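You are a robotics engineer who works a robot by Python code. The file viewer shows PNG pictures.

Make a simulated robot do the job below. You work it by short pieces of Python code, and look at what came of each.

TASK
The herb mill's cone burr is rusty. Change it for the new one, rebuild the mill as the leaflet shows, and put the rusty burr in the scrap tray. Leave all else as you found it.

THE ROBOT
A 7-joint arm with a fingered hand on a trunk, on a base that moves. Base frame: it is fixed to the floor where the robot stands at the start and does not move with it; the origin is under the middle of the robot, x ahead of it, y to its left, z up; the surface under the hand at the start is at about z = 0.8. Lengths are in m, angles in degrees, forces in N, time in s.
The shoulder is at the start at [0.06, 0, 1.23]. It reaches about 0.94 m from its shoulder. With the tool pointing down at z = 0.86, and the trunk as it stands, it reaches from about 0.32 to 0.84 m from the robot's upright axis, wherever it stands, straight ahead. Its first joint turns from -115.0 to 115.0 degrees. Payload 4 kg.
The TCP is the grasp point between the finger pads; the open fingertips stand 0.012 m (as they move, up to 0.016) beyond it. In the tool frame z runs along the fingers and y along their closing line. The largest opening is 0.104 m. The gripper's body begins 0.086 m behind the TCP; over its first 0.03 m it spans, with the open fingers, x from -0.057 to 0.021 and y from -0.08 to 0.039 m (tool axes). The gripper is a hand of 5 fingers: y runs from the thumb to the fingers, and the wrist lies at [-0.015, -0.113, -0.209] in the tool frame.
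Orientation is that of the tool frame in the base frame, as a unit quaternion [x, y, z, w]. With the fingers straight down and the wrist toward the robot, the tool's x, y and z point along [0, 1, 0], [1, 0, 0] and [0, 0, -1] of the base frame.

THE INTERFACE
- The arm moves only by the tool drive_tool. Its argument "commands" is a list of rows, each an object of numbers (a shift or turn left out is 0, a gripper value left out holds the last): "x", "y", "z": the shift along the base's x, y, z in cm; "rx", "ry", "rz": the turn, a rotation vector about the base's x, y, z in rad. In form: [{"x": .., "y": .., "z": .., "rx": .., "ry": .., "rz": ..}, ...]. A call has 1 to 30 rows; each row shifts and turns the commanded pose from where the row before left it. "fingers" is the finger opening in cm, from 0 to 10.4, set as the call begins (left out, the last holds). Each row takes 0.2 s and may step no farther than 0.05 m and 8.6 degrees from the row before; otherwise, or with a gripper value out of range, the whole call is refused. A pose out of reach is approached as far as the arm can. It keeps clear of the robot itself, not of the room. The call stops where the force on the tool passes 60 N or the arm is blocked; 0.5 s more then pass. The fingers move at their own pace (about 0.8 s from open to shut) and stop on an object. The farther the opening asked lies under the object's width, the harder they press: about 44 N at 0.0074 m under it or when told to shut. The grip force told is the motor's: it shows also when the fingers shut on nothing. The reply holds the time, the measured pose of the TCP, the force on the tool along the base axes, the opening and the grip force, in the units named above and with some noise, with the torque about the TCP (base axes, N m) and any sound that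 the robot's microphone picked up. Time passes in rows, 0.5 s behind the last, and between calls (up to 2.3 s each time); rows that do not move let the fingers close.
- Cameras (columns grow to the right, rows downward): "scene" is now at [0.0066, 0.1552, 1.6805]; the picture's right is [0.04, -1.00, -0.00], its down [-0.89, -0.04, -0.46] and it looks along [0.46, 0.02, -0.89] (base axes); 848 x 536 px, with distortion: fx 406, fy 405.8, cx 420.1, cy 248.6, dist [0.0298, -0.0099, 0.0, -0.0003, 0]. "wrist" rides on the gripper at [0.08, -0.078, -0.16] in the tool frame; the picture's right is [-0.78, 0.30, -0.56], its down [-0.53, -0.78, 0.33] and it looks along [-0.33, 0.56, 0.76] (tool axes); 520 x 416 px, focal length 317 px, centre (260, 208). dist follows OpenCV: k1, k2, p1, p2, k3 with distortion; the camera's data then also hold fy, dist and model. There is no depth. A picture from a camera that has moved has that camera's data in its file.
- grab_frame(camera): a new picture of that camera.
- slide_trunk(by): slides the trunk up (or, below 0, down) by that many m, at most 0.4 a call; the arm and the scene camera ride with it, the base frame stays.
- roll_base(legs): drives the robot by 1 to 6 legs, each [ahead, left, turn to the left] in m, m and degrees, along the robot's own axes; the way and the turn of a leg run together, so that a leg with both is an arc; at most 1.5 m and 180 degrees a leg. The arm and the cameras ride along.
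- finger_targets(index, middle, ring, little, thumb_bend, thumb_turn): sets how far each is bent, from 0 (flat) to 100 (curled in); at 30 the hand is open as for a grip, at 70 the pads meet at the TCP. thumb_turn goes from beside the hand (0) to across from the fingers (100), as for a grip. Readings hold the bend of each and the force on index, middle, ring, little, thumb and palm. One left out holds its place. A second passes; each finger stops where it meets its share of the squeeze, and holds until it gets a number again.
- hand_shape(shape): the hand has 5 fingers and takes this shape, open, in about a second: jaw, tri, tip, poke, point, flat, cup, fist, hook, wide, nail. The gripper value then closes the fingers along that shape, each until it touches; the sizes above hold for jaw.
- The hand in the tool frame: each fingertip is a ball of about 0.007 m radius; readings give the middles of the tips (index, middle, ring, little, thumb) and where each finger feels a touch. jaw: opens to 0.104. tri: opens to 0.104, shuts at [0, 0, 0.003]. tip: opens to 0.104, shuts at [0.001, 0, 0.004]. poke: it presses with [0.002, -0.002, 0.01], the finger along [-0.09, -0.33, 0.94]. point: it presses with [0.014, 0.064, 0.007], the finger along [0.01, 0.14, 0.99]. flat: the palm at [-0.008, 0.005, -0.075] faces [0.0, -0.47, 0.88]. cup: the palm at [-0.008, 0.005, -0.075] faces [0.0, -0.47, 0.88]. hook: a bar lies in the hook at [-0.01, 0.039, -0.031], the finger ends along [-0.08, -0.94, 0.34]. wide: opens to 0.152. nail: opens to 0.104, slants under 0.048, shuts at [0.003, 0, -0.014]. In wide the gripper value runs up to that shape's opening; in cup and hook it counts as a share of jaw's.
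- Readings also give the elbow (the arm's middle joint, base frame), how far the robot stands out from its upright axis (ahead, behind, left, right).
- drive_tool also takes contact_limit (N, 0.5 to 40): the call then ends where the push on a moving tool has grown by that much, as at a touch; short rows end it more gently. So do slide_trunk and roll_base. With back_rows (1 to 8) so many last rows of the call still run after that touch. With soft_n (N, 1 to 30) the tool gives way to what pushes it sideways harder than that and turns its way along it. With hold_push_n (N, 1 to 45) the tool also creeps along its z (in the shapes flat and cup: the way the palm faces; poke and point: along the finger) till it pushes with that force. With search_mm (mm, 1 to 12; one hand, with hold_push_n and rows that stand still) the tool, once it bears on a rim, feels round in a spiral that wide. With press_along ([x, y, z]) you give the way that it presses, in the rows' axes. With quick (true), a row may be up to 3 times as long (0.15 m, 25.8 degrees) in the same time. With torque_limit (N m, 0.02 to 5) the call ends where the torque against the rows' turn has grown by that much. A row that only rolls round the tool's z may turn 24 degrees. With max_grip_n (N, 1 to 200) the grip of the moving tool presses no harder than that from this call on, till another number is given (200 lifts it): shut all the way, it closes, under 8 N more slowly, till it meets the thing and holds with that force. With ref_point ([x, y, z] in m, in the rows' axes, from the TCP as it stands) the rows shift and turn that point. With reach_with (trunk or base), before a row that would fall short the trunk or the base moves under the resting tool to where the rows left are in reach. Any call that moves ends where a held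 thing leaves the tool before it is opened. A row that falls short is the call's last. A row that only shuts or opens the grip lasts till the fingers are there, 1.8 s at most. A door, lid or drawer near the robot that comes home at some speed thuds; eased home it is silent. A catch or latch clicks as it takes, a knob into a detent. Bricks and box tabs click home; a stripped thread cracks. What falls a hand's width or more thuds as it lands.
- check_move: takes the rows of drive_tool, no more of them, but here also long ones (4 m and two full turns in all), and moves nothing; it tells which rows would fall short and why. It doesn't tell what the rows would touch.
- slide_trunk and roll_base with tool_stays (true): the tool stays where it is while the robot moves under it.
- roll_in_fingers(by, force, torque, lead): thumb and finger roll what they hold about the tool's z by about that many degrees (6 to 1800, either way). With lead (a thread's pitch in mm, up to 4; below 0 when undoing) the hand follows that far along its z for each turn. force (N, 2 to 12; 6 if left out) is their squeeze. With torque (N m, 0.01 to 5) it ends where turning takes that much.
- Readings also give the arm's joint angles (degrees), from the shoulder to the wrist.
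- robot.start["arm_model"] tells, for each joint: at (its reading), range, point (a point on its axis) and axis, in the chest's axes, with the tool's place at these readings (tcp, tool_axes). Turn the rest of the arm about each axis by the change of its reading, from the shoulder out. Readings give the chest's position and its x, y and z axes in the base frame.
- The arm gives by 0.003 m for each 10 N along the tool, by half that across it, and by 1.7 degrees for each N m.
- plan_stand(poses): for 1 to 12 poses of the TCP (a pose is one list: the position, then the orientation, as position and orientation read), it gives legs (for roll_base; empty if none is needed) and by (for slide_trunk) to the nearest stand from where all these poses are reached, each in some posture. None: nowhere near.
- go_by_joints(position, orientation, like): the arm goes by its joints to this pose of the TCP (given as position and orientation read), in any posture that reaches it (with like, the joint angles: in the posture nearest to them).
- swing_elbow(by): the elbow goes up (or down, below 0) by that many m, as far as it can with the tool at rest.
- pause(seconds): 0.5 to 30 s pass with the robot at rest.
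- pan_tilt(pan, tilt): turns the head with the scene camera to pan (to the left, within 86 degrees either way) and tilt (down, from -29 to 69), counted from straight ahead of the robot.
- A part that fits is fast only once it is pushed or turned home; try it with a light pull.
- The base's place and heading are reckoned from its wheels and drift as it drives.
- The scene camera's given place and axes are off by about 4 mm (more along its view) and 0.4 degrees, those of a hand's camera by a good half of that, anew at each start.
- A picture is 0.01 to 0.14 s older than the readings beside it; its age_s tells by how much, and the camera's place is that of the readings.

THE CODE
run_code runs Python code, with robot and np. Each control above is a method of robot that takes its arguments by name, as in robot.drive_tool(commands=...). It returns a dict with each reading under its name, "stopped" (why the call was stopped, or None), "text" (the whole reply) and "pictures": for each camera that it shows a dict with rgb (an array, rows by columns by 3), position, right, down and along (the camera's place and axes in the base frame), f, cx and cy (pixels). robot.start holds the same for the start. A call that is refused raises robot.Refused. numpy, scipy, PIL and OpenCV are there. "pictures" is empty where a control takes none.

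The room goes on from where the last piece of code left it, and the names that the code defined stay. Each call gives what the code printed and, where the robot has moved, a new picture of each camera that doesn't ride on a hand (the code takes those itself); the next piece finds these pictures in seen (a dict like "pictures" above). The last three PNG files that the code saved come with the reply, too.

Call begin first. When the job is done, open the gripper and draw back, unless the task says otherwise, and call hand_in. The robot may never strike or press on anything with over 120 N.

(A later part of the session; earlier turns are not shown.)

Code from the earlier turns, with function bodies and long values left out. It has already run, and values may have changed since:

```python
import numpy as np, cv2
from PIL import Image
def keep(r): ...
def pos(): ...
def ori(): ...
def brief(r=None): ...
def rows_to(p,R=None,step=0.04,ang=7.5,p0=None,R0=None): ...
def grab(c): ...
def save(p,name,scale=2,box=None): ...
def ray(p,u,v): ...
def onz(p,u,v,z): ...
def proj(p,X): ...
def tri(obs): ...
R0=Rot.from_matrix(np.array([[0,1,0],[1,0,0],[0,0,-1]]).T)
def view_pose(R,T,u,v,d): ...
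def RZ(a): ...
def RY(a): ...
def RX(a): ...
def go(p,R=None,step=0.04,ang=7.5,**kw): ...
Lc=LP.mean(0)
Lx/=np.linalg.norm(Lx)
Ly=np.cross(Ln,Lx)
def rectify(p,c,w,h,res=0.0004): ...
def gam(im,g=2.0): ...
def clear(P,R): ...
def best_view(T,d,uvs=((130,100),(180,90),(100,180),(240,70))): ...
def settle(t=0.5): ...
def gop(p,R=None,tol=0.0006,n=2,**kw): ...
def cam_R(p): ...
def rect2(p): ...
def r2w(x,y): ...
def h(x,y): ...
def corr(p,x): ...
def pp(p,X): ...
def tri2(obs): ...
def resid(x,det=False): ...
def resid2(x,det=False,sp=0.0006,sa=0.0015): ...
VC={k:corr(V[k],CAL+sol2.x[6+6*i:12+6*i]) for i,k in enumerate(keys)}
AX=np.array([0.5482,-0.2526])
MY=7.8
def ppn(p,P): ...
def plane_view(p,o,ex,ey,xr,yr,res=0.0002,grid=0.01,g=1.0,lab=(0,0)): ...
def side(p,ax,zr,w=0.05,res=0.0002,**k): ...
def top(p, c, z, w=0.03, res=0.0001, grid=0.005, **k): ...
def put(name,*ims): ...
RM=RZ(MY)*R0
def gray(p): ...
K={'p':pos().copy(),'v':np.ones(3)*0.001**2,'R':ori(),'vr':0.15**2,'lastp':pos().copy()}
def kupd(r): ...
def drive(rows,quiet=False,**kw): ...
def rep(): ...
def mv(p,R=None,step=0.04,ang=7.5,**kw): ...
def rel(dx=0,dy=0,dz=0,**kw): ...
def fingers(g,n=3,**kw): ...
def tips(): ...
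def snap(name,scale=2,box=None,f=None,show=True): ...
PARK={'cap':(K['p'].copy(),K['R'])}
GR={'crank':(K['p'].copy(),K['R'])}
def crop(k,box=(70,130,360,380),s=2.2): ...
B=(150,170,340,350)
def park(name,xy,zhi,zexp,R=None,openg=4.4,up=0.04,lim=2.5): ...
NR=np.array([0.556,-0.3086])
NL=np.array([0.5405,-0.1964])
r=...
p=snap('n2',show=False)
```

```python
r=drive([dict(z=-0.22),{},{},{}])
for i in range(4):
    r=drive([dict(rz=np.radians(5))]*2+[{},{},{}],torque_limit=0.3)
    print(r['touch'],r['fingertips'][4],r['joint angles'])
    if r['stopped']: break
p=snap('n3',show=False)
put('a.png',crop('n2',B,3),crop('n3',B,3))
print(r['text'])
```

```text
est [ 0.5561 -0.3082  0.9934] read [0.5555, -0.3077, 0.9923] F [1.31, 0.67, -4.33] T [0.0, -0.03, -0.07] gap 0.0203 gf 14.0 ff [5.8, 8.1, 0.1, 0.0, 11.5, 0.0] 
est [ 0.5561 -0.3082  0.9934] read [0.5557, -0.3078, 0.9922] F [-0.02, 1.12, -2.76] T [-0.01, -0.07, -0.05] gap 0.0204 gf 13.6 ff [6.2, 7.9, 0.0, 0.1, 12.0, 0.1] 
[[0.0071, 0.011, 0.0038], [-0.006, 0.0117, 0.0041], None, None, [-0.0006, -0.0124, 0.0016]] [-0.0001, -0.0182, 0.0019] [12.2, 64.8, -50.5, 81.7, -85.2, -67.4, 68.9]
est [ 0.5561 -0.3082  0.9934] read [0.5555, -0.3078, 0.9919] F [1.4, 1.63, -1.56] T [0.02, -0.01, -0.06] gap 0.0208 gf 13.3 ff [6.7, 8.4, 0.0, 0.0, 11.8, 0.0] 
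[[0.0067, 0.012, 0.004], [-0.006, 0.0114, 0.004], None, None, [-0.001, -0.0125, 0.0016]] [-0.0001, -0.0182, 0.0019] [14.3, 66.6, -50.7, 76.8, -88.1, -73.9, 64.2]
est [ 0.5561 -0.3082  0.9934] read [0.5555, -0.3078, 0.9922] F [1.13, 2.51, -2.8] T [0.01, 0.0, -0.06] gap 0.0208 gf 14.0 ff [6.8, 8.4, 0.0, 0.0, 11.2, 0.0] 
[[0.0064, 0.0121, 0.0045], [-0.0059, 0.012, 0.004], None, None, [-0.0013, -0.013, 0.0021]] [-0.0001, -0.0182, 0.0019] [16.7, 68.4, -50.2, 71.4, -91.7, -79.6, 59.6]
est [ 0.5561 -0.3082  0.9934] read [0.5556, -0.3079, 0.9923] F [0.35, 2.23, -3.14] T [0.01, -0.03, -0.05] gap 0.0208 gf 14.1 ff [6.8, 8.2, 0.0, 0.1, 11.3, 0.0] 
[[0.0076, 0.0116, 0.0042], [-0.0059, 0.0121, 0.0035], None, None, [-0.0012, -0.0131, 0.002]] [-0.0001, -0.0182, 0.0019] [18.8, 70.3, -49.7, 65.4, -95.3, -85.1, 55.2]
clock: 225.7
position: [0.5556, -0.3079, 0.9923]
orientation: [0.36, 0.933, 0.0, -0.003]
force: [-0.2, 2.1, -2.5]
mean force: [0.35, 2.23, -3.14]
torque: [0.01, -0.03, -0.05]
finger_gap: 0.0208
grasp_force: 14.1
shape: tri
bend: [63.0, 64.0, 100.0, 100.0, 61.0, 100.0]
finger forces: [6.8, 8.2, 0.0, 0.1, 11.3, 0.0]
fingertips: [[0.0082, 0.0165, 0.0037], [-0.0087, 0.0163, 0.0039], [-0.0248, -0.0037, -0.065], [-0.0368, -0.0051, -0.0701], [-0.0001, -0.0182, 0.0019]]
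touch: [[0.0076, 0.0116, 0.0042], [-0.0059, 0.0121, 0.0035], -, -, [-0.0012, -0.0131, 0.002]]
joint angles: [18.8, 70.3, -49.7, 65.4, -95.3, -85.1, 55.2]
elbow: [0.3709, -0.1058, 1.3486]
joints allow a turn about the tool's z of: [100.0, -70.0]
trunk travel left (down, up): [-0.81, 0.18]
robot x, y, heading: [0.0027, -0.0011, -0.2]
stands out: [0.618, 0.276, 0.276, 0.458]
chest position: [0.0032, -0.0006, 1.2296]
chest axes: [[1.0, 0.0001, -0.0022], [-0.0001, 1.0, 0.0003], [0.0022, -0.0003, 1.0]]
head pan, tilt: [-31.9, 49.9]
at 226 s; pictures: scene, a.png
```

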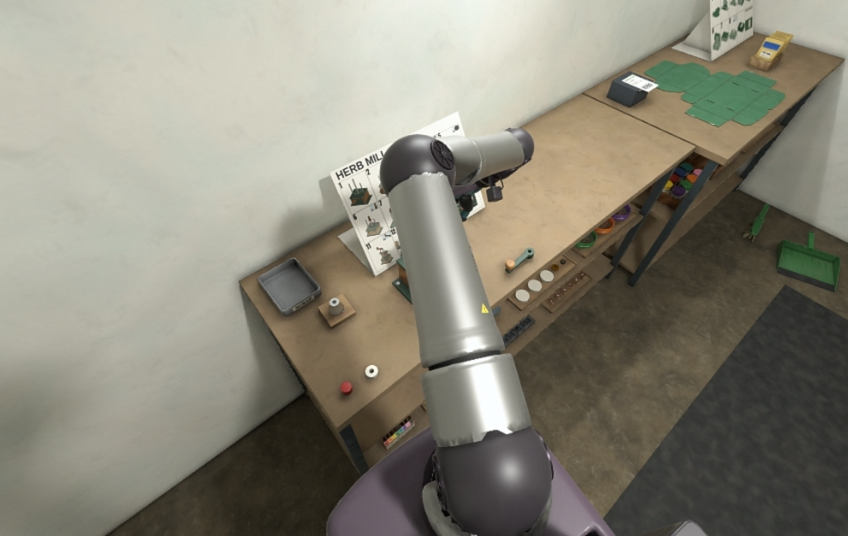

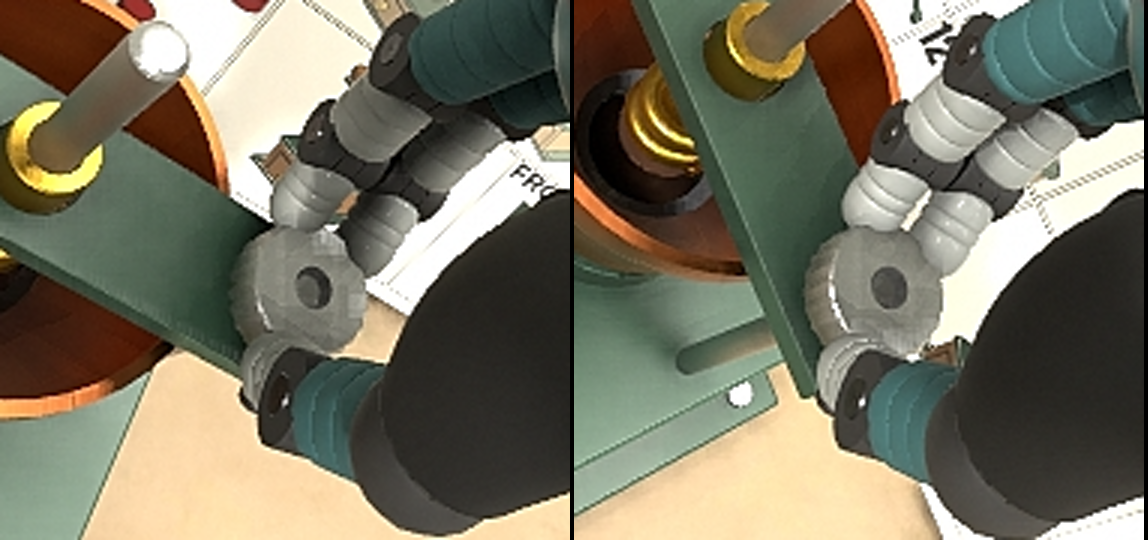

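```python
def yaw_now():
    v=K['R'].apply([0,1,0]); return np.degrees(np.arctan2(v[1],v[0]))
def turn(deg,step=7.5,tail=2,**kw):
    n=int(np.ceil(abs(deg)/step)); return drive([dict(rz=np.radians(deg/n))]*n+[{}]*tail,**kw)
drive([dict(z=-0.08),{}],quiet=True)
fingers(4.0,quiet=True)
turn(-85,quiet=True)
for k in range(2):
    fingers(0,n=5,max_grip_n=12)
    for j in range(3):
        r=turn(33,step=6,tail=3,torque_limit=0.3)
        if r['stopped']: break
    if r['stopped']: break
    fingers(4.0,quiet=True)
    turn(-99 if k==0 else MY-yaw_now(),quiet=True)
mv([NR[0],NR[1],1.02],RM,step=0.01,quiet=True)
p=snap('n4',show=False)
put('a.png',top(VC['n0'],NR,0.993,w=0.025),top(p,NR,0.993,w=0.025))
```

```text
est [ 0.556  -0.3083  0.9925] read [0.5557, -0.3085, 0.9917] F [0.84, -0.55, 0.13] T [-0.04, 0.04, 0.02] gap 0.0214 gf 8.5 ff [3.2, 3.8, 0.0, 0.1, 6.1, 0.0] 
est [ 0.5558 -0.3084  0.9923] read [0.5553, -0.3087, 0.9915] F [2.47, -0.41, 1.31] T [-0.02, -0.04, -0.04] gap 0.0201 gf 11.5 ff [4.9, 7.9, 0.0, 0.0, 8.8, 0.1] 
est [ 0.5558 -0.3084  0.9921] read [0.5558, -0.3085, 0.9914] F [1.34, 1.74, -0.15] T [0.0, -0.03, -0.02] gap 0.0215 gf 12.3 ff [4.9, 7.7, 0.0, 0.1, 9.2, 0.0] 
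est [ 0.5558 -0.3084  0.9921] read [0.5556, -0.3084, 0.9916] F [0.59, 2.52, 0.16] T [0.07, -0.04, -0.03] gap 0.0216 gf 11.8 ff [4.9, 8.0, 0.0, 0.1, 8.8, 0.0] 
est [ 0.5557 -0.3084  0.9923] read [0.5553, -0.3076, 0.9925] F [0.11, 0.45, 0.11] T [-0.05, 0.01, 0.03] gap 0.0191 gf 8.7 ff [3.9, 4.5, 0.0, 0.1, 8.7, 0.0] 
est [ 0.5558 -0.3083  0.9923] read [0.5563, -0.3078, 0.9918] F [-0.29, 0.4, 1.17] T [-0.01, -0.01, -0.05] gap 0.0192 gf 11.5 ff [5.9, 6.2, 0.1, 0.1, 10.9, 0.0] 
est [ 0.5558 -0.3083  0.9923] read [0.5564, -0.308, 0.9921] F [-2.43, 0.74, -0.03] T [0.03, 0.04, -0.06] gap 0.0192 gf 12.3 ff [5.5, 5.2, 0.0, 0.0, 11.5, 0.0] 
est [ 0.5558 -0.3083  0.9923] read [0.556, -0.308, 0.9923] F [-1.25, 0.24, -0.11] T [0.0, 0.01, -0.05] gap 0.019 gf 11.5 ff [5.4, 6.3, 0.0, 0.0, 10.8, 0.0]
at 257 s; pictures: scene, a.png
```

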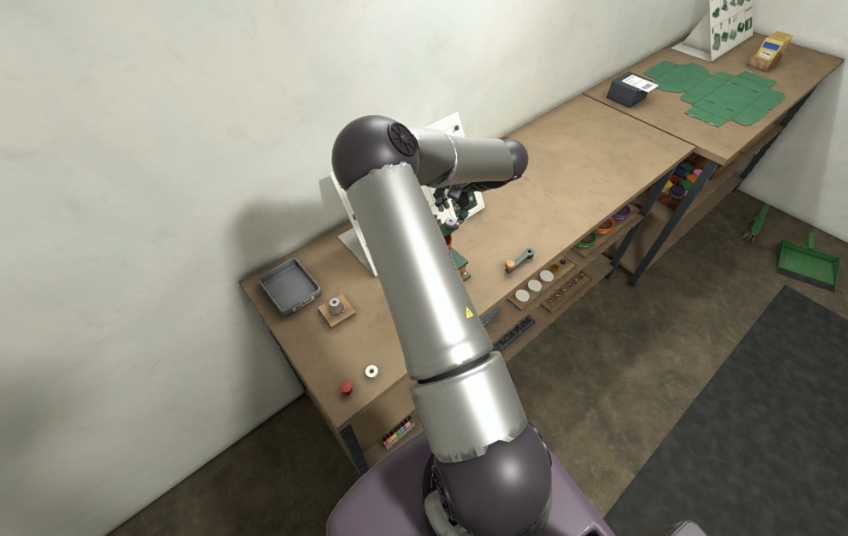

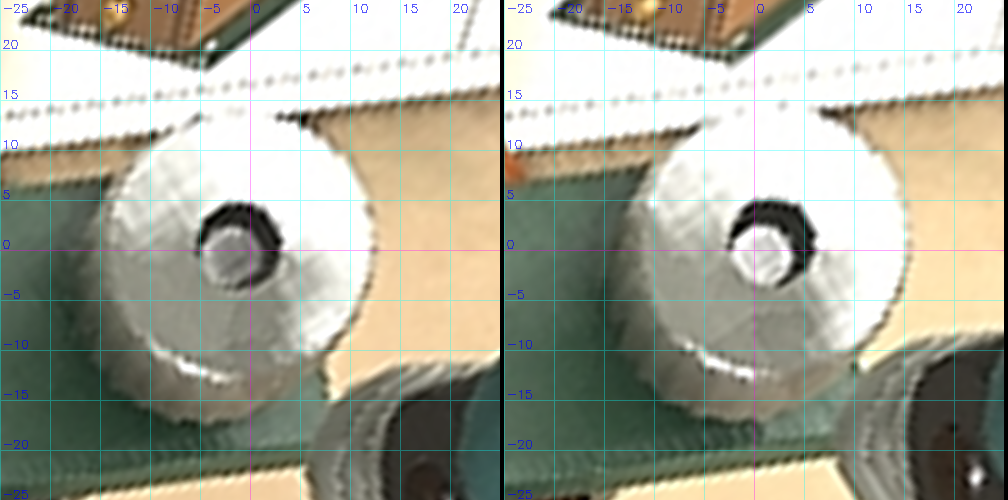

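```python
mv([NR[0]-0.02,NR[1]-0.03,1.07],RM,quiet=True)
R=RY(-30)*RZ(25)*R0
P,C=view_pose(R,[NR[0],NR[1],0.985],110,110,0.15); print(P,C,clear(P,R))
mv([P[0]-0.02,P[1],1.07],R,quiet=True)
print(robot.check_move(commands=rows_to(P,R))['text'])
```

```text
[ 0.6087 -0.4084  0.9692] [ 0.4379 -0.3682  1.0557] (np.float64(0.05824746248154937), np.float64(0.02989679453176533), np.float64(0.9238335721620491))
every row is in reach
fingertips at the last pose, as now bent (base frame): [[0.629, -0.388, 0.976], [0.635, -0.404, 0.98], [0.584, -0.434, 1.018], [0.584, -0.445, 1.026], [0.588, -0.42, 0.954]]
at 260 s; pictures: scene
```

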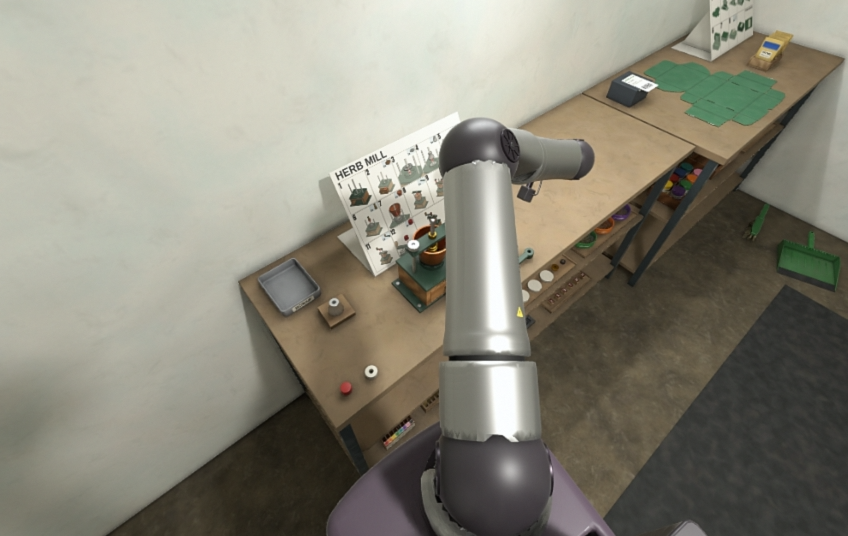

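```python
mv([P[0]-0.01,P[1]-0.005,0.955],R,step=0.02,contact_limit=5)
p=snap('n5')
put('a.png',side(p,NR,(0.96,1.015),0.03,0.0001),side(p,NL,(0.96,1.015),0.03,0.0001))
T9=Lc+0.075*Lx-0.005*Ly
```

```text
est [ 0.5987 -0.4135  0.9549] read [0.5989, -0.4137, 0.9541] F [-0.2, -0.3, -0.2] T [0.0, -0.01, 0.02] gap 0.0398 gf 0.0 ff [0.0, 0.0, 0.0, 0.1, 0.1, 0.1]
at 266 s; pictures: scene, n5.png, a.png
```

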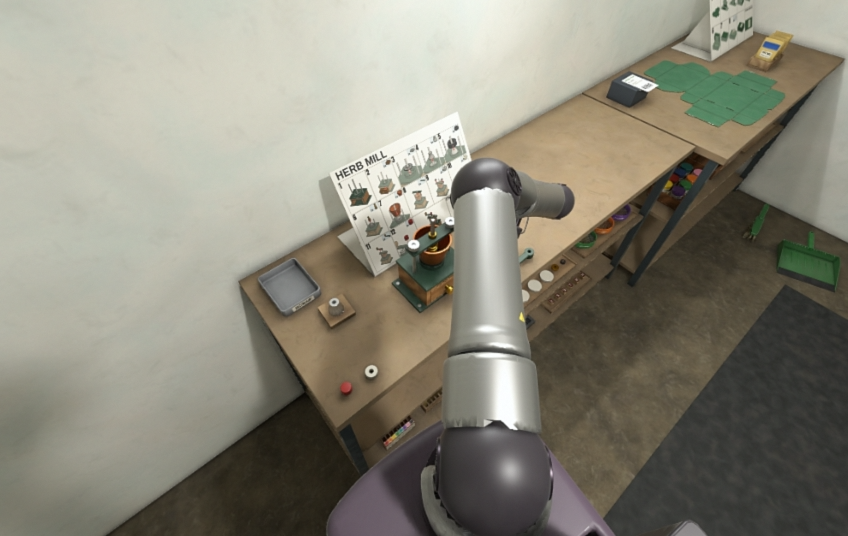

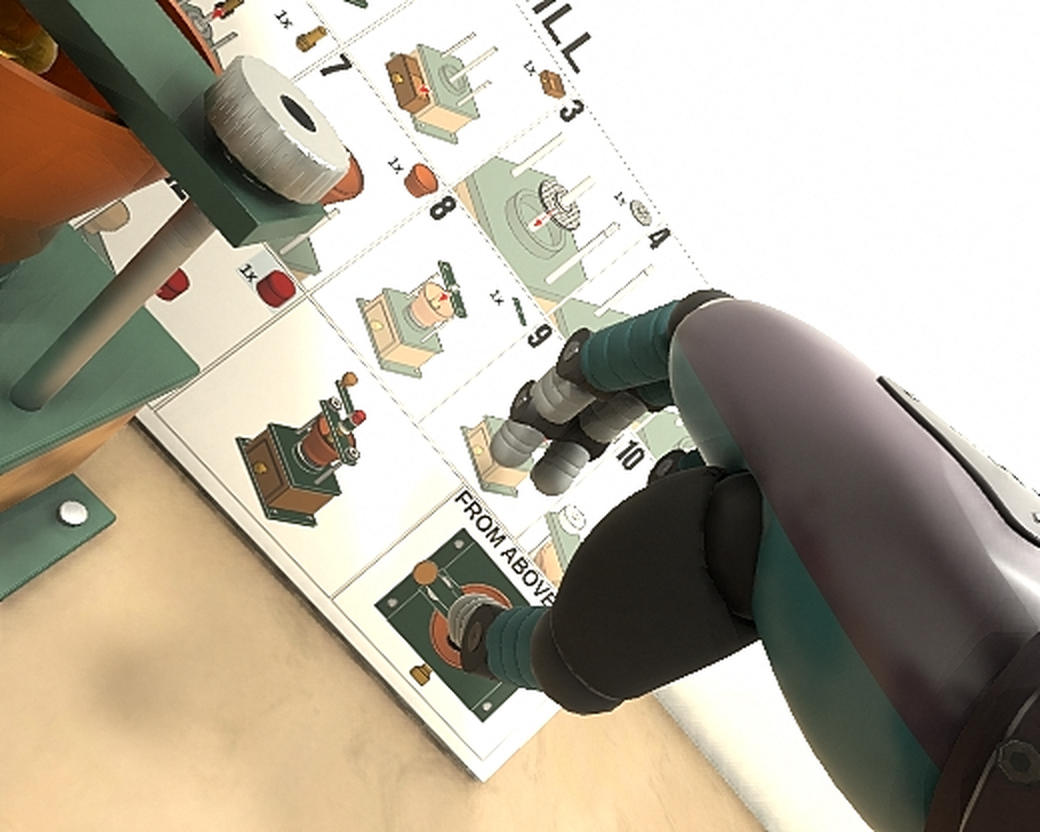

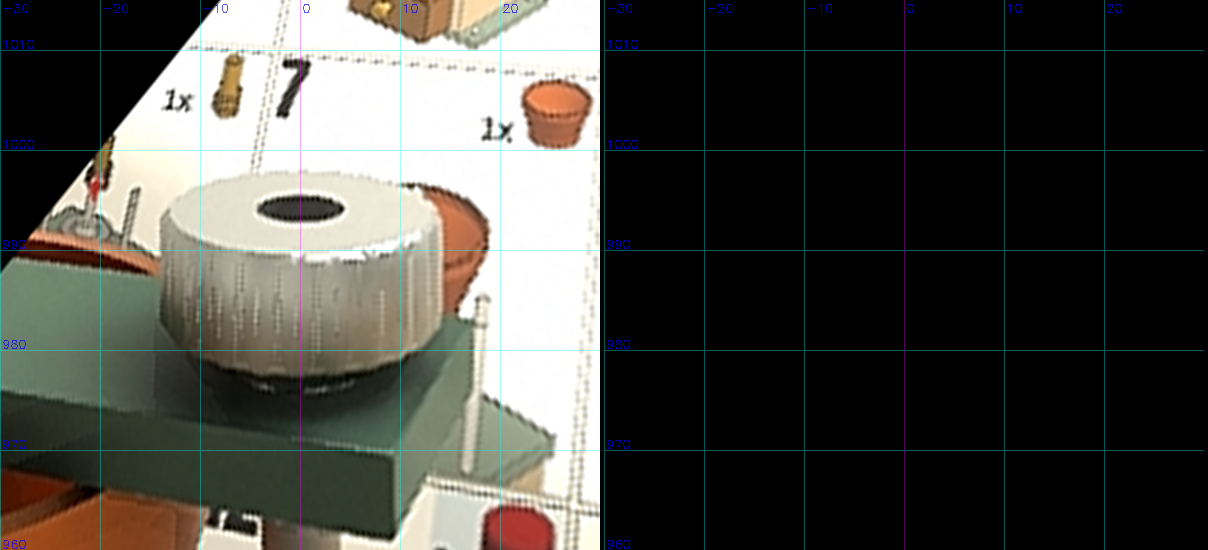

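```python
rel(dx=0.005,dy=-0.07,dz=0.0,quiet=True)
p=snap('n6',show=False)
Image.fromarray(gam(rectify(p,Lc+0.085*Lx+0.008*Lx-0.02*Ly+[0.008,0,0],0.2,0.12,0.00016),1.6)).save('a.png')
mv([0.57,-0.46,1.07],R,quiet=True)
mv([NR[0],NR[1],1.07],RM,quiet=True)
keep(robot.hand_shape(shape='tip'))
fingers(4.2,quiet=True)
mv([NR[0],NR[1],1.01],RM,step=0.01,quiet=True)
mv([NR[0],NR[1],0.9925],RM,step=0.003,contact_limit=3)
p=snap('n7',show=False)
put('b.png',crop('n7',B,3),top(p,NR,0.994,w=0.025))
```

```text
est [ 0.5561 -0.3085  0.9925] read [0.5566, -0.3078, 0.9929] F [-0.1, -0.5, -0.2] T [0.01, -0.01, -0.01] gap 0.042 gf 0.0 ff [0.1, 0.0, 0.1, 0.0, 0.0, 0.0]
at 278 s; pictures: scene, a.png, b.png
```

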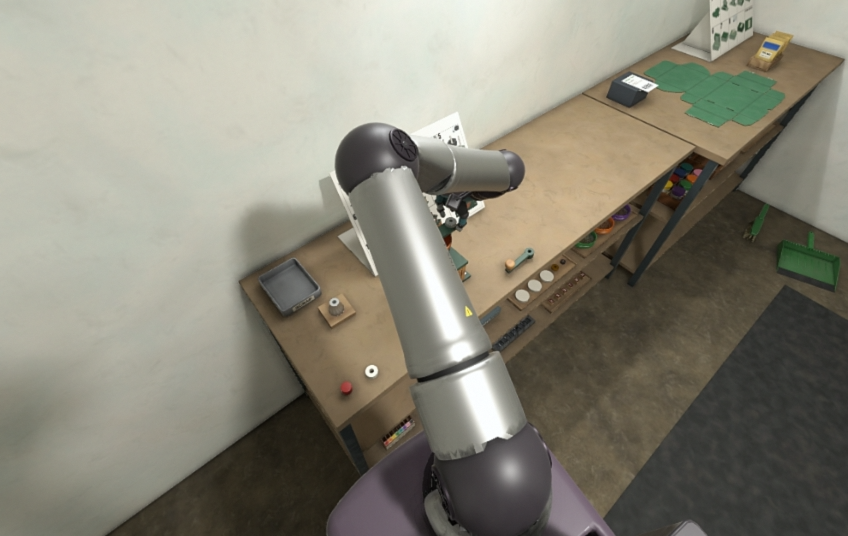

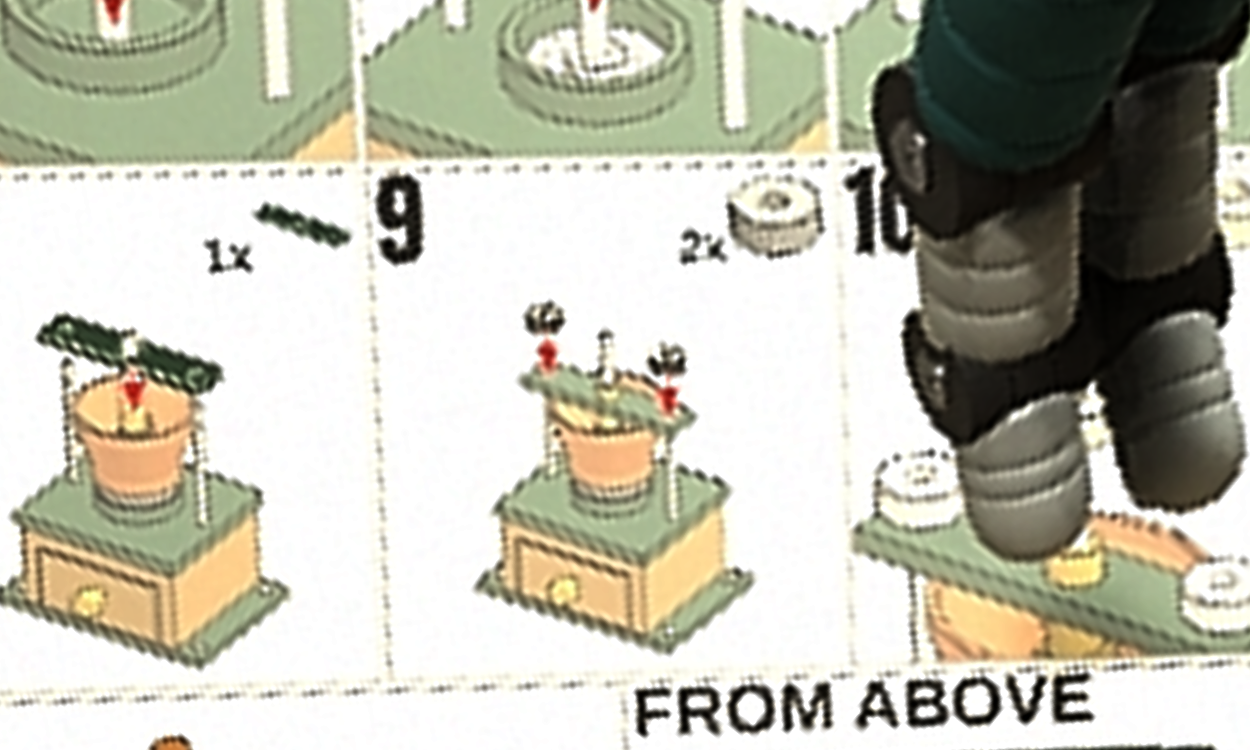

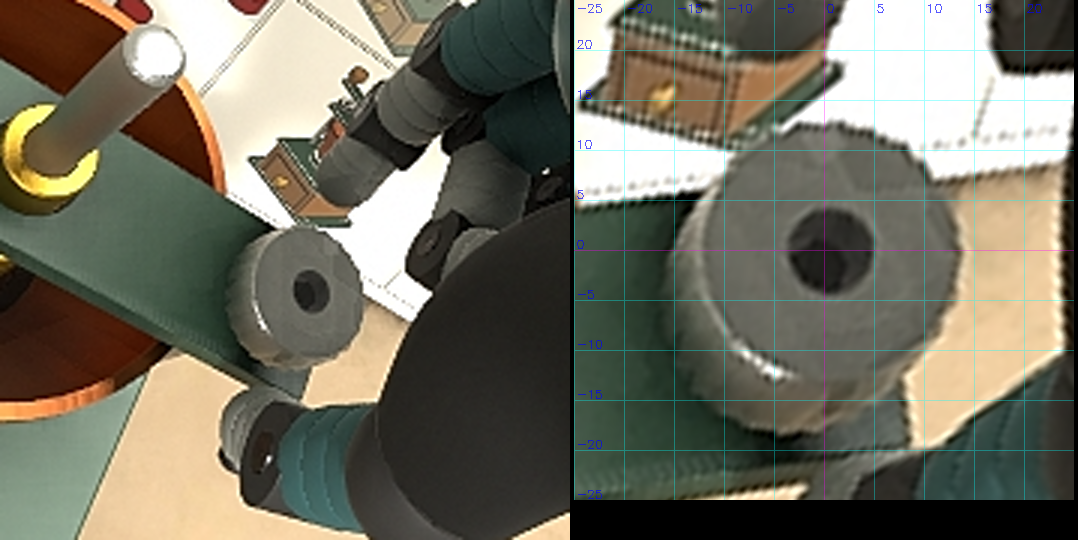

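```python
r=keep(robot.roll_in_fingers(by=-360,lead=-1.25,force=7)); print(r['text'])
K['p'][2]=r['position'][2]; K['v'][2]=0.001**2
p=snap('n8',show=False)
put('b.png',crop('n8',B,3),top(p,NR,0.995,w=0.025))
```

```text
clock: 320.7
position: [0.5563, -0.308, 0.9952]
orientation: [0.195, 0.981, -0.001, 0.003]
force: [0.0, -0.2, 0.2]
mean force: [-0.2, 0.08, 0.15]
torque: [0.0, -0.05, -0.02]
finger_gap: 0.0297
grasp_force: 0.0
shape: tip
bend: [58.0, 93.0, 95.0, 96.0, 59.0, 100.0]
finger forces: [0.0, 0.0, 0.1, 0.0, 0.0, 0.0]
fingertips: [[0.0012, 0.0217, 0.004], [-0.0085, -0.0037, -0.0478], [-0.0251, -0.0071, -0.0544], [-0.0359, -0.0089, -0.0621], [-0.0001, -0.0222, 0.0028]]
joint angles: [23.2, 72.9, -45.7, 53.6, -104.6, -93.3, 46.4]
elbow: [0.3696, -0.1306, 1.3326]
trunk travel left (down, up): [-0.81, 0.18]
robot x, y, heading: [0.0027, -0.0011, -0.2]
stands out: [0.623, 0.276, 0.276, 0.481]
chest position: [0.003, -0.0006, 1.2302]
chest axes: [[1.0, 0.0, -0.0019], [0.0, 1.0, 0.0006], [0.0019, -0.0006, 1.0]]
head pan, tilt: [-31.9, 49.9]
fingers rolled: -360.0
strokes: 5
at 321 s; pictures: scene, b.png
```

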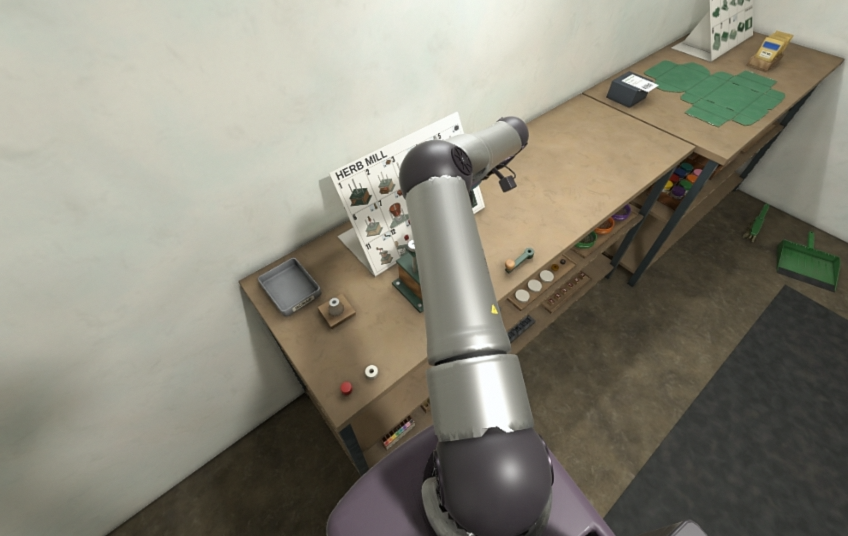

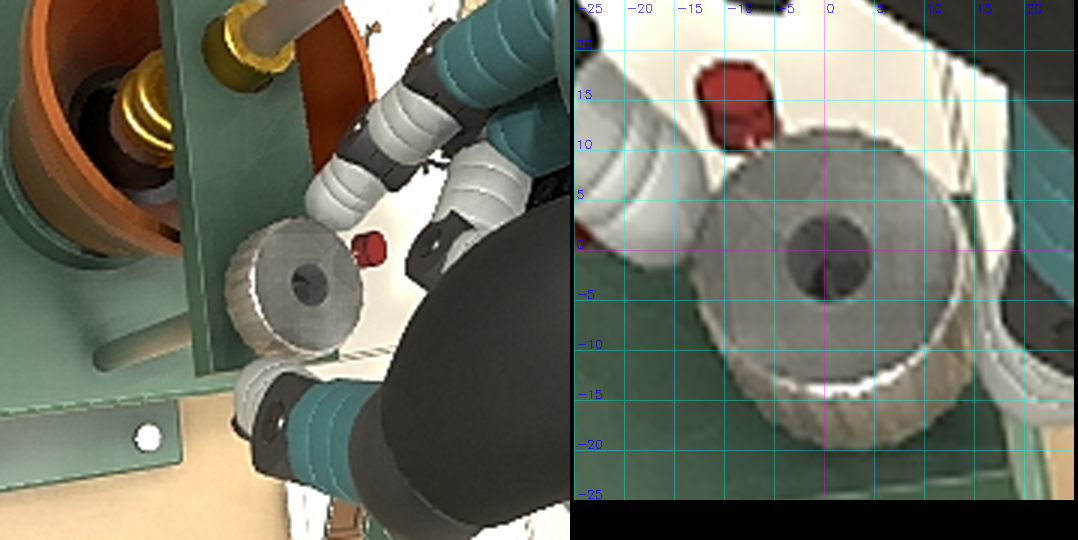

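```python
import datetime; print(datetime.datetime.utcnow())
K['R']=ori(); K['vr']=0.15**2
fingers(4.2,quiet=True)
mv([NR[0],NR[1],1.03],None,step=0.01,quiet=True)
mv([NR[0],NR[1],1.06],RM,quiet=True)
keep(robot.hand_shape(shape='tri')); fingers(4.0,quiet=True)
mv([NR[0],NR[1],1.02],RM,quiet=True,step=0.01)
p=snap('n9',show=False)
mv([NR[0],NR[1],0.9945],RM,step=0.003,contact_limit=3)
def meanF(r): return np.array(r.get('mean force',r['force']))
TURNED={'R':600}
def unscrew(key,y0,y1,nmax,pitch=1.5):
    for k in range(nmax):
        turn(y0-yaw_now(),quiet=True,tail=1)
        fingers(0,n=5,max_grip_n=11,quiet=True)
        n=int(np.ceil((y1-y0)/7.5)); a=(y1-y0)/n
        r=drive([dict(rz=np.radians(a),z=pitch*a/3600)]*n+[{}]*3,torque_limit=0.35,quiet=True)
        if r['stopped']: rep(); return 'stop'
        TURNED[key]+=y1-y0
        f0=meanF(r); tq=r['torque'][2]
        r=drive([dict(z=0.09)]*2+[{}]*3,quiet=True); f1=meanF(r)
        print(k,TURNED[key],'z',K['p'][2].round(4),'F',f0,'pull',f1,'tq',tq,'gap',r['finger_gap'])
        if f1[2]>-1.2:
            r=drive([dict(z=0.1)]*2+[{}]*3,quiet=True); f2=meanF(r); print('  more',f2)
            if f2[2]>-1.5: return 'free'
            drive([dict(z=-0.2)],quiet=True)
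        drive([dict(z=-0.18)],quiet=True)
        fingers(3.8,n=2,quiet=True)
    return 'on'
print(unscrew('R',-40,62,6))
p2=snap('n10',show=False)
put('b.png',crop('n10',B,3),top(p,NR,0.995,w=0.025))
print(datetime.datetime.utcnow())
```

```text
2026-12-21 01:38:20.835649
est [ 0.556  -0.3085  0.9949] read [0.5561, -0.3076, 0.9969] F [-0.2, -0.3, -0.1] T [-0.02, 0.0, -0.01] gap 0.0377 gf 0.0 ff [0.0, 0.0, 0.0, 0.1, 0.1, 0.0] 
0 702 z 0.9975 F [-2.54  2.04  0.21] pull [-2.86  1.28 -1.51] tq -0.04 gap 0.0175
1 804 z 0.9979 F [-4.52  2.28  1.88] pull [-5.78  2.38 -1.  ] tq 0.01 gap 0.0169
  more [-4.13  1.54 -3.55]
2 906 z 0.9984 F [-0.4   1.31 -0.01] pull [-2.65  2.07 -0.91] tq -0.04 gap 0.0164
  more [-2.47  1.95 -3.45]
3 1008 z 0.998 F [-3.17  3.49  1.72] pull [-2.89  2.94 -1.34] tq -0.01 gap 0.0176
4 1110 z 0.9981 F [-2.79  2.06  1.48] pull [-4.24  2.92 -1.69] tq -0.05 gap 0.0172
5 1212 z 0.9982 F [-1.37  3.92  2.07] pull [-0.82  4.24 -0.09] tq 0.01 gap 0.0158
  more [ 0.28  3.96 -2.78]
on
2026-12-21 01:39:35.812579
at 412 s; pictures: scene, b.png
```

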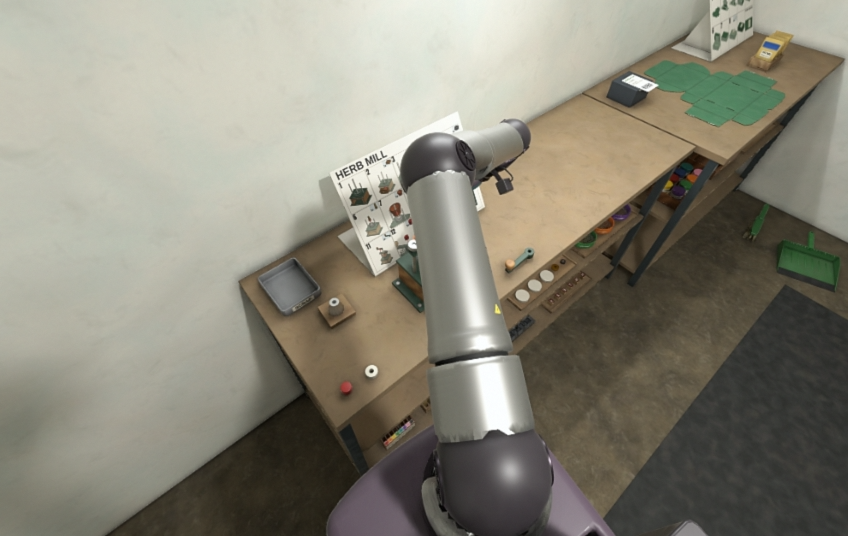

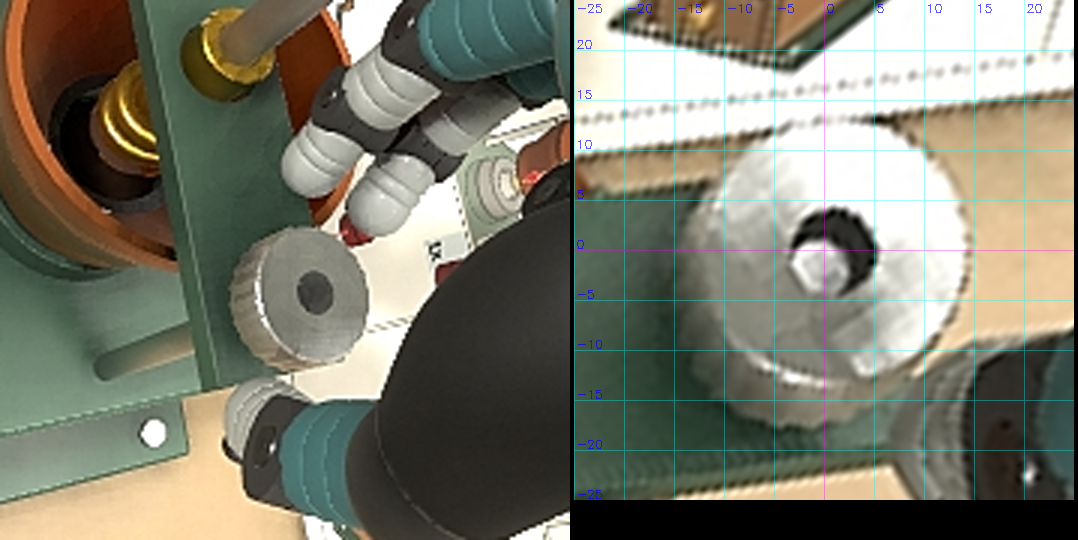

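```python
rel(dx=-0.0004,dy=0.0004,dz=0.0004,quiet=True)
res_=unscrew('R',-40,62,12,pitch=1.35); print(res_)
rep()
p2=snap('n11',show=False)
put('b.png',crop('n11',B,3))
```

```text
0 1314 z 0.9984 F [-2.12  2.08  2.51] pull [-1.65  2.57 -0.65] tq -0.04 gap 0.0187
  more [-2.49  1.18 -4.25]
1 1416 z 0.9985 F [-2.59  2.21 -0.34] pull [-2.04  2.64 -3.13] tq -0.02 gap 0.0189
2 1518 z 0.9983 F [-1.18  1.26  0.16] pull [-2.46  1.38 -0.94] tq 0.01 gap 0.02
  more [-2.43  1.18 -1.22]
free
est [ 0.5557 -0.3077  1.0001] read [0.5554, -0.3081, 0.9993] F [-2.43, 1.18, -1.22] T [0.02, 0.01, 0.01] gap 0.0201 gf 10.8 ff [6.4, 4.8, 0.1, 0.0, 9.8, 0.0]
at 452 s; pictures: scene, b.png
```

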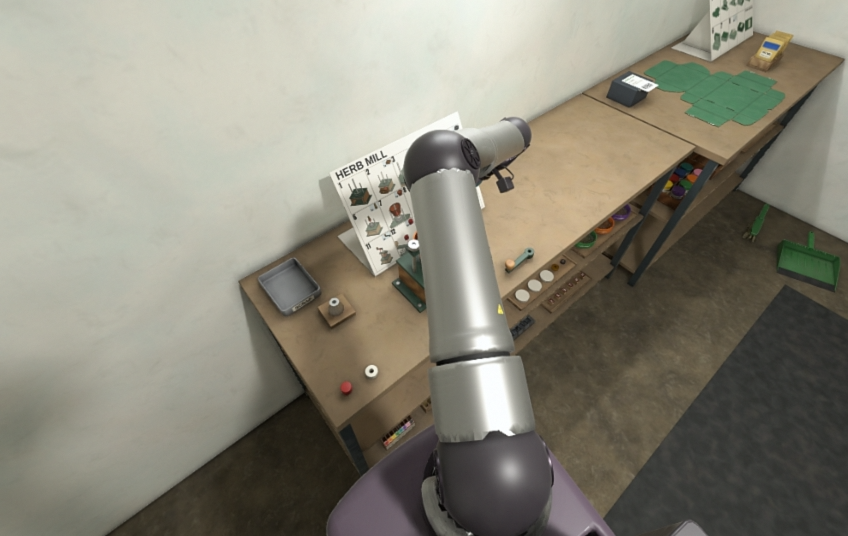

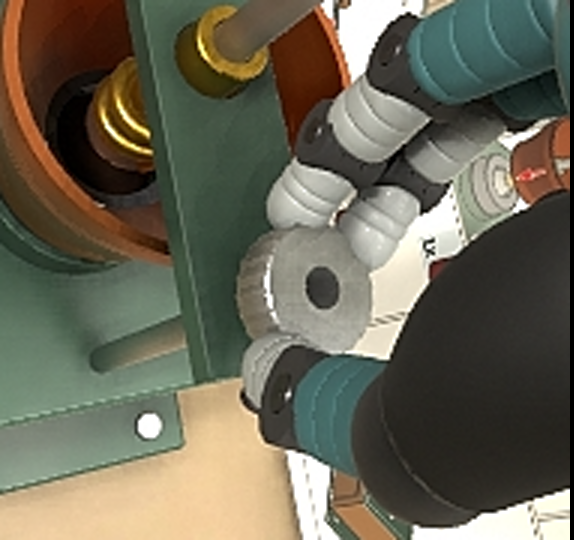

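```python
r=rel(dz=0.012,step=0.002,contact_limit=4)
p=snap('n12',show=False)
if not r['stopped']:
    rel(dz=0.07,step=0.02,quiet=True)
    park('nutR',(0.41,-0.055),1.08,0.812,RM)
    put('a.png',crop('n12',B),crop('nutR_p0',B),crop('nutR_p2',B))
```

```text
est [ 0.5557 -0.3076  1.012 ] read [0.5556, -0.3069, 1.0111] F [0.2, -0.5, -0.9] T [0.03, 0.01, 0.02] gap 0.0204 gf 8.3 ff [4.2, 3.2, 0.0, 0.1, 6.8, 0.0] 
est [ 0.4099 -0.055   0.8145] read [0.41, -0.0536, 0.8145] F [0.8, -0.5, 0.1] T [0.01, 0.01, 0.0] gap 0.02 gf 8.9 ff [4.6, 4.4, 0.1, 0.0, 8.1, 0.0] STOP stopped in row 8: the force on the tool changed by as much as was asked; the commanded pose now lies on the row's line, as far along as the tool got
est [ 0.4099 -0.0553  0.8548] read [0.41, -0.0563, 0.8551] F [-0.1, -0.7, 0.1] T [-0.01, 0.0, -0.01] gap 0.0448 gf 0.1 ff [0.1, 0.0, 0.1, 0.0, 0.0, 0.0]
at 469 s; pictures: scene, a.png
```

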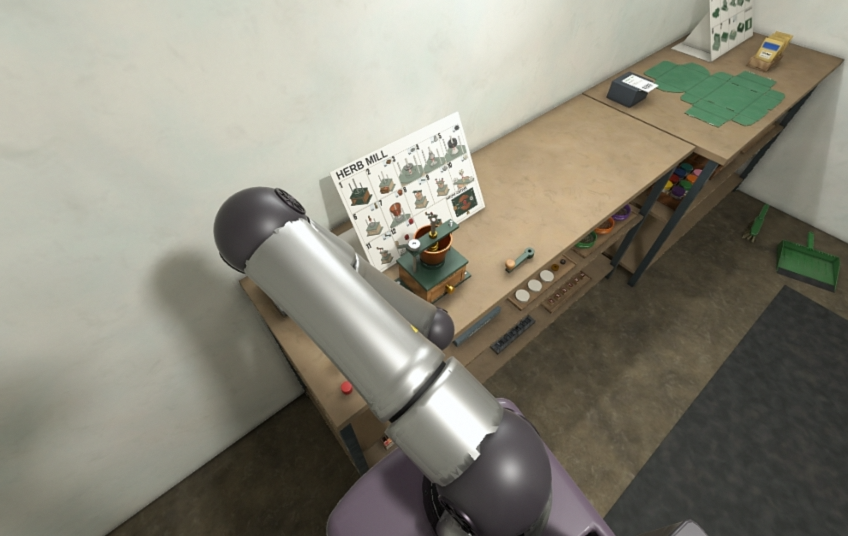

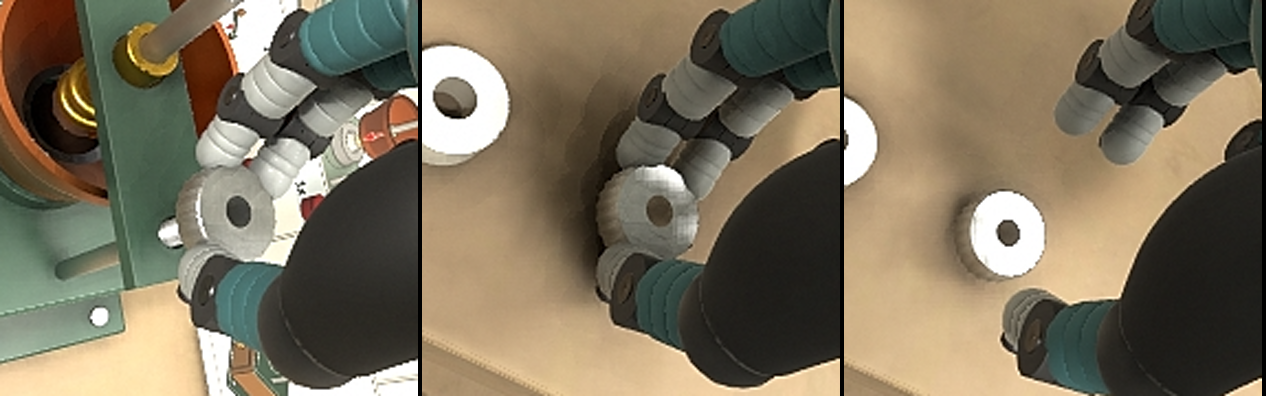

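```python
mv([0.41,-0.055,1.08],RM,quiet=True)
mv([NL[0],NL[1],1.08],RZ(35)*R0,quiet=True)
fingers(3.8,quiet=True)
mv([NL[0],NL[1],1.02],None,step=0.01,quiet=True)
p=snap('l0',show=False)
r=mv([NL[0],NL[1],0.9925],None,step=0.003,contact_limit=2.5)
p1=snap('l1',show=False)
put('a.png',crop('l1',B,3),top(p,NL,0.993,w=0.025))
for a in (10,10,10,10):
    r=turn(a,step=2.5,torque_limit=0.12); print(yaw_now())
    if r['stopped']: break
sc=grab('scene'); save(sc,'b.png',5,(370,160,520,290))
```

```text
est [ 0.5404 -0.1963  0.9926] read [0.54, -0.1958, 0.9931] F [-1.1, -0.5, 0.2] T [-0.05, 0.01, 0.0] gap 0.04 gf 0.0 ff [0.0, 0.0, 0.1, 0.0, 0.0, 0.0] 
est [ 0.5403 -0.1963  0.9927] read [0.5399, -0.1965, 0.9932] F [0.02, -0.22, -0.06] T [0.02, -0.02, -0.02] gap 0.04 gf 0.0 ff [0.0, 0.0, 0.0, 0.0, 0.1, 0.0] 
45.034718676513556
est [ 0.5402 -0.1964  0.9928] read [0.5392, -0.1965, 0.9932] F [-0.36, 0.06, -0.07] T [-0.01, -0.01, -0.01] gap 0.04 gf 0.0 ff [0.0, 0.0, 0.0, 0.0, 0.0, 0.0] 
55.02700361894329
est [ 0.5401 -0.1964  0.9928] read [0.5398, -0.1967, 0.9925] F [-0.08, 0.26, -0.15] T [0.06, 0.01, 0.0] gap 0.04 gf 0.0 ff [0.0, 0.1, 0.0, 0.1, 0.1, 0.0] 
65.02895428408884
est [ 0.54   -0.1964  0.9928] read [0.5391, -0.1968, 0.9931] F [-0.04, -0.26, -0.26] T [-0.02, -0.01, -0.01] gap 0.04 gf 0.0 ff [0.0, 0.0, 0.1, 0.0, 0.1, 0.0] 
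75.01726219873592
at 485 s; pictures: scene, a.png, b.png
```

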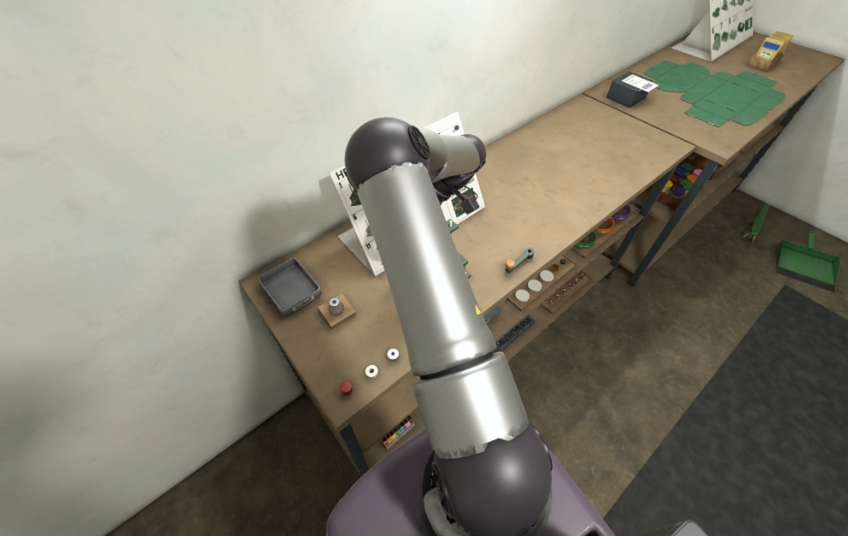

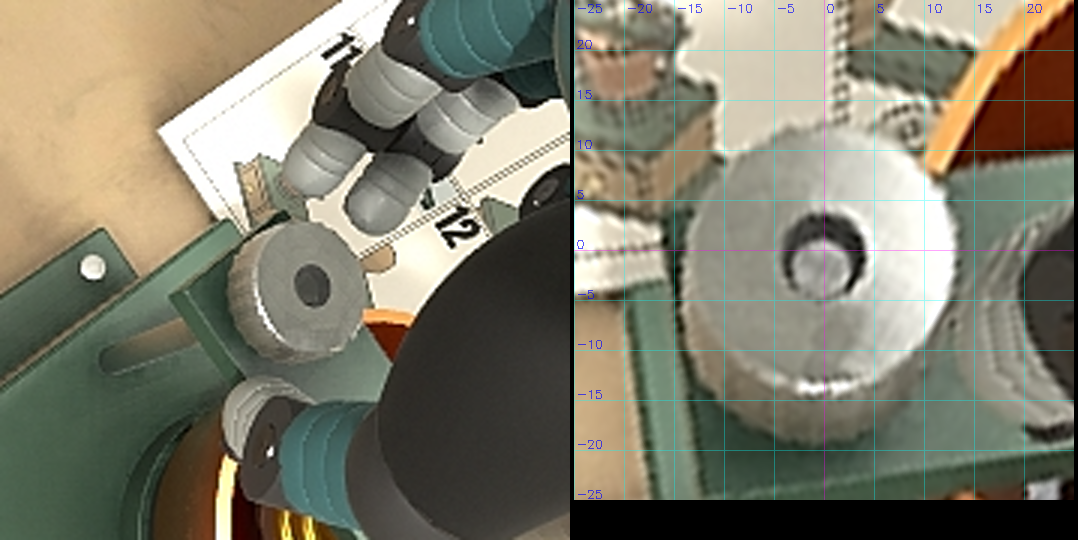

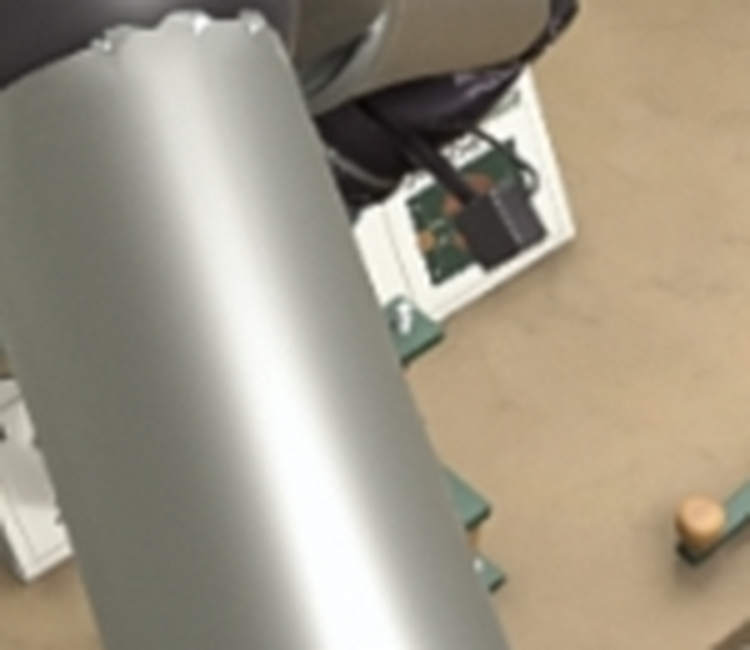

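```python
turn(-45,quiet=True)
lo=30
for a in (-10,-10,-10,-10):
    r=turn(a,step=2.0,torque_limit=0.1); print(yaw_now(),r['touch'] if 'touch' in r else '')
    if r['stopped'] or np.linalg.norm(meanF(r))>1.0 or max(r['finger forces'])>0.4: break
    lo=yaw_now()
print(lo)
turn(lo+4-yaw_now(),quiet=True)
fingers(0,n=6,max_grip_n=14)
for j in range(6):
    r=turn(4,step=2,tail=2,torque_limit=0.5)
    if r['stopped']: break
```

```text
est [ 0.54   -0.1965  0.9928] read [0.5397, -0.1969, 0.9929] F [0.1, -0.14, -0.19] T [-0.02, -0.01, -0.03] gap 0.04 gf 0.1 ff [0.1, 0.0, 0.0, 0.0, 0.0, 0.0] 
19.988884010658662 
est [ 0.54   -0.1964  0.9929] read [0.5402, -0.1957, 0.9935] F [-0.25, -0.73, 0.1] T [-0.02, -0.01, 0.0] gap 0.04 gf 0.0 ff [0.0, 0.1, 0.1, 0.0, 0.0, 0.0] 
10.008066979811124 
est [ 0.54   -0.1964  0.9929] read [0.5401, -0.1965, 0.9931] F [0.38, -0.05, -0.06] T [0.01, 0.0, 0.02] gap 0.04 gf 0.1 ff [0.1, 0.0, 0.1, 0.0, 0.1, 0.0] 
-0.013473071666063867 
est [ 0.54   -0.1962  0.9929] read [0.5404, -0.1949, 0.9925] F [0.17, 1.88, 1.01] T [-0.17, 0.02, 0.05] gap 0.04 gf 0.0 ff [0.0, 0.0, 0.0, 2.8, 0.0, 0.1] 
-9.988598097929282 [None, None, None, [-0.0502, 0.0159, -0.0398], None]
-0.013473071666063867
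est [ 0.54   -0.1963  0.9929] read [0.5396, -0.1963, 0.9927] F [-0.09, -0.05, 0.14] T [0.02, 0.01, -0.04] gap 0.0205 gf 13.6 ff [5.8, 4.3, 0.0, 0.0, 11.3, 0.0] 
est [ 0.54   -0.1963  0.9929] read [0.5397, -0.1962, 0.9928] F [-0.22, -0.21, 0.34] T [-0.01, 0.0, -0.05] gap 0.0209 gf 14.1 ff [6.3, 5.0, 0.0, 0.0, 11.0, 0.0] 
est [ 0.54   -0.1963  0.9928] read [0.54, -0.1963, 0.9925] F [-2.39, -0.51, 0.71] T [0.02, 0.0, -0.05] gap 0.021 gf 14.1 ff [5.9, 4.4, 0.1, 0.0, 12.5, 0.0] 
est [ 0.54   -0.1963  0.9928] read [0.5398, -0.1962, 0.9927] F [0.04, -0.37, -0.11] T [0.0, 0.0, -0.02] gap 0.021 gf 14.0 ff [6.6, 5.4, 0.0, 0.2, 12.0, 0.0] 
est [ 0.54   -0.1963  0.9928] read [0.5398, -0.1964, 0.9924] F [-1.21, -0.92, 0.0] T [0.02, 0.02, -0.06] gap 0.0203 gf 13.9 ff [6.4, 6.1, 0.0, 0.0, 13.0, 0.0] 
est [ 0.54   -0.1963  0.9928] read [0.5397, -0.1964, 0.9925] F [-0.13, -1.19, 0.17] T [0.01, -0.02, -0.02] gap 0.0201 gf 14.3 ff [6.5, 6.6, 0.0, 0.1, 12.2, 0.0] 
est [ 0.54   -0.1963  0.9928] read [0.5397, -0.1965, 0.9922] F [0.65, 0.07, 0.94] T [-0.01, -0.03, -0.04] gap 0.0201 gf 14.2 ff [7.2, 7.1, 0.0, 0.1, 11.9, 0.0]
at 502 s; pictures: scene
```

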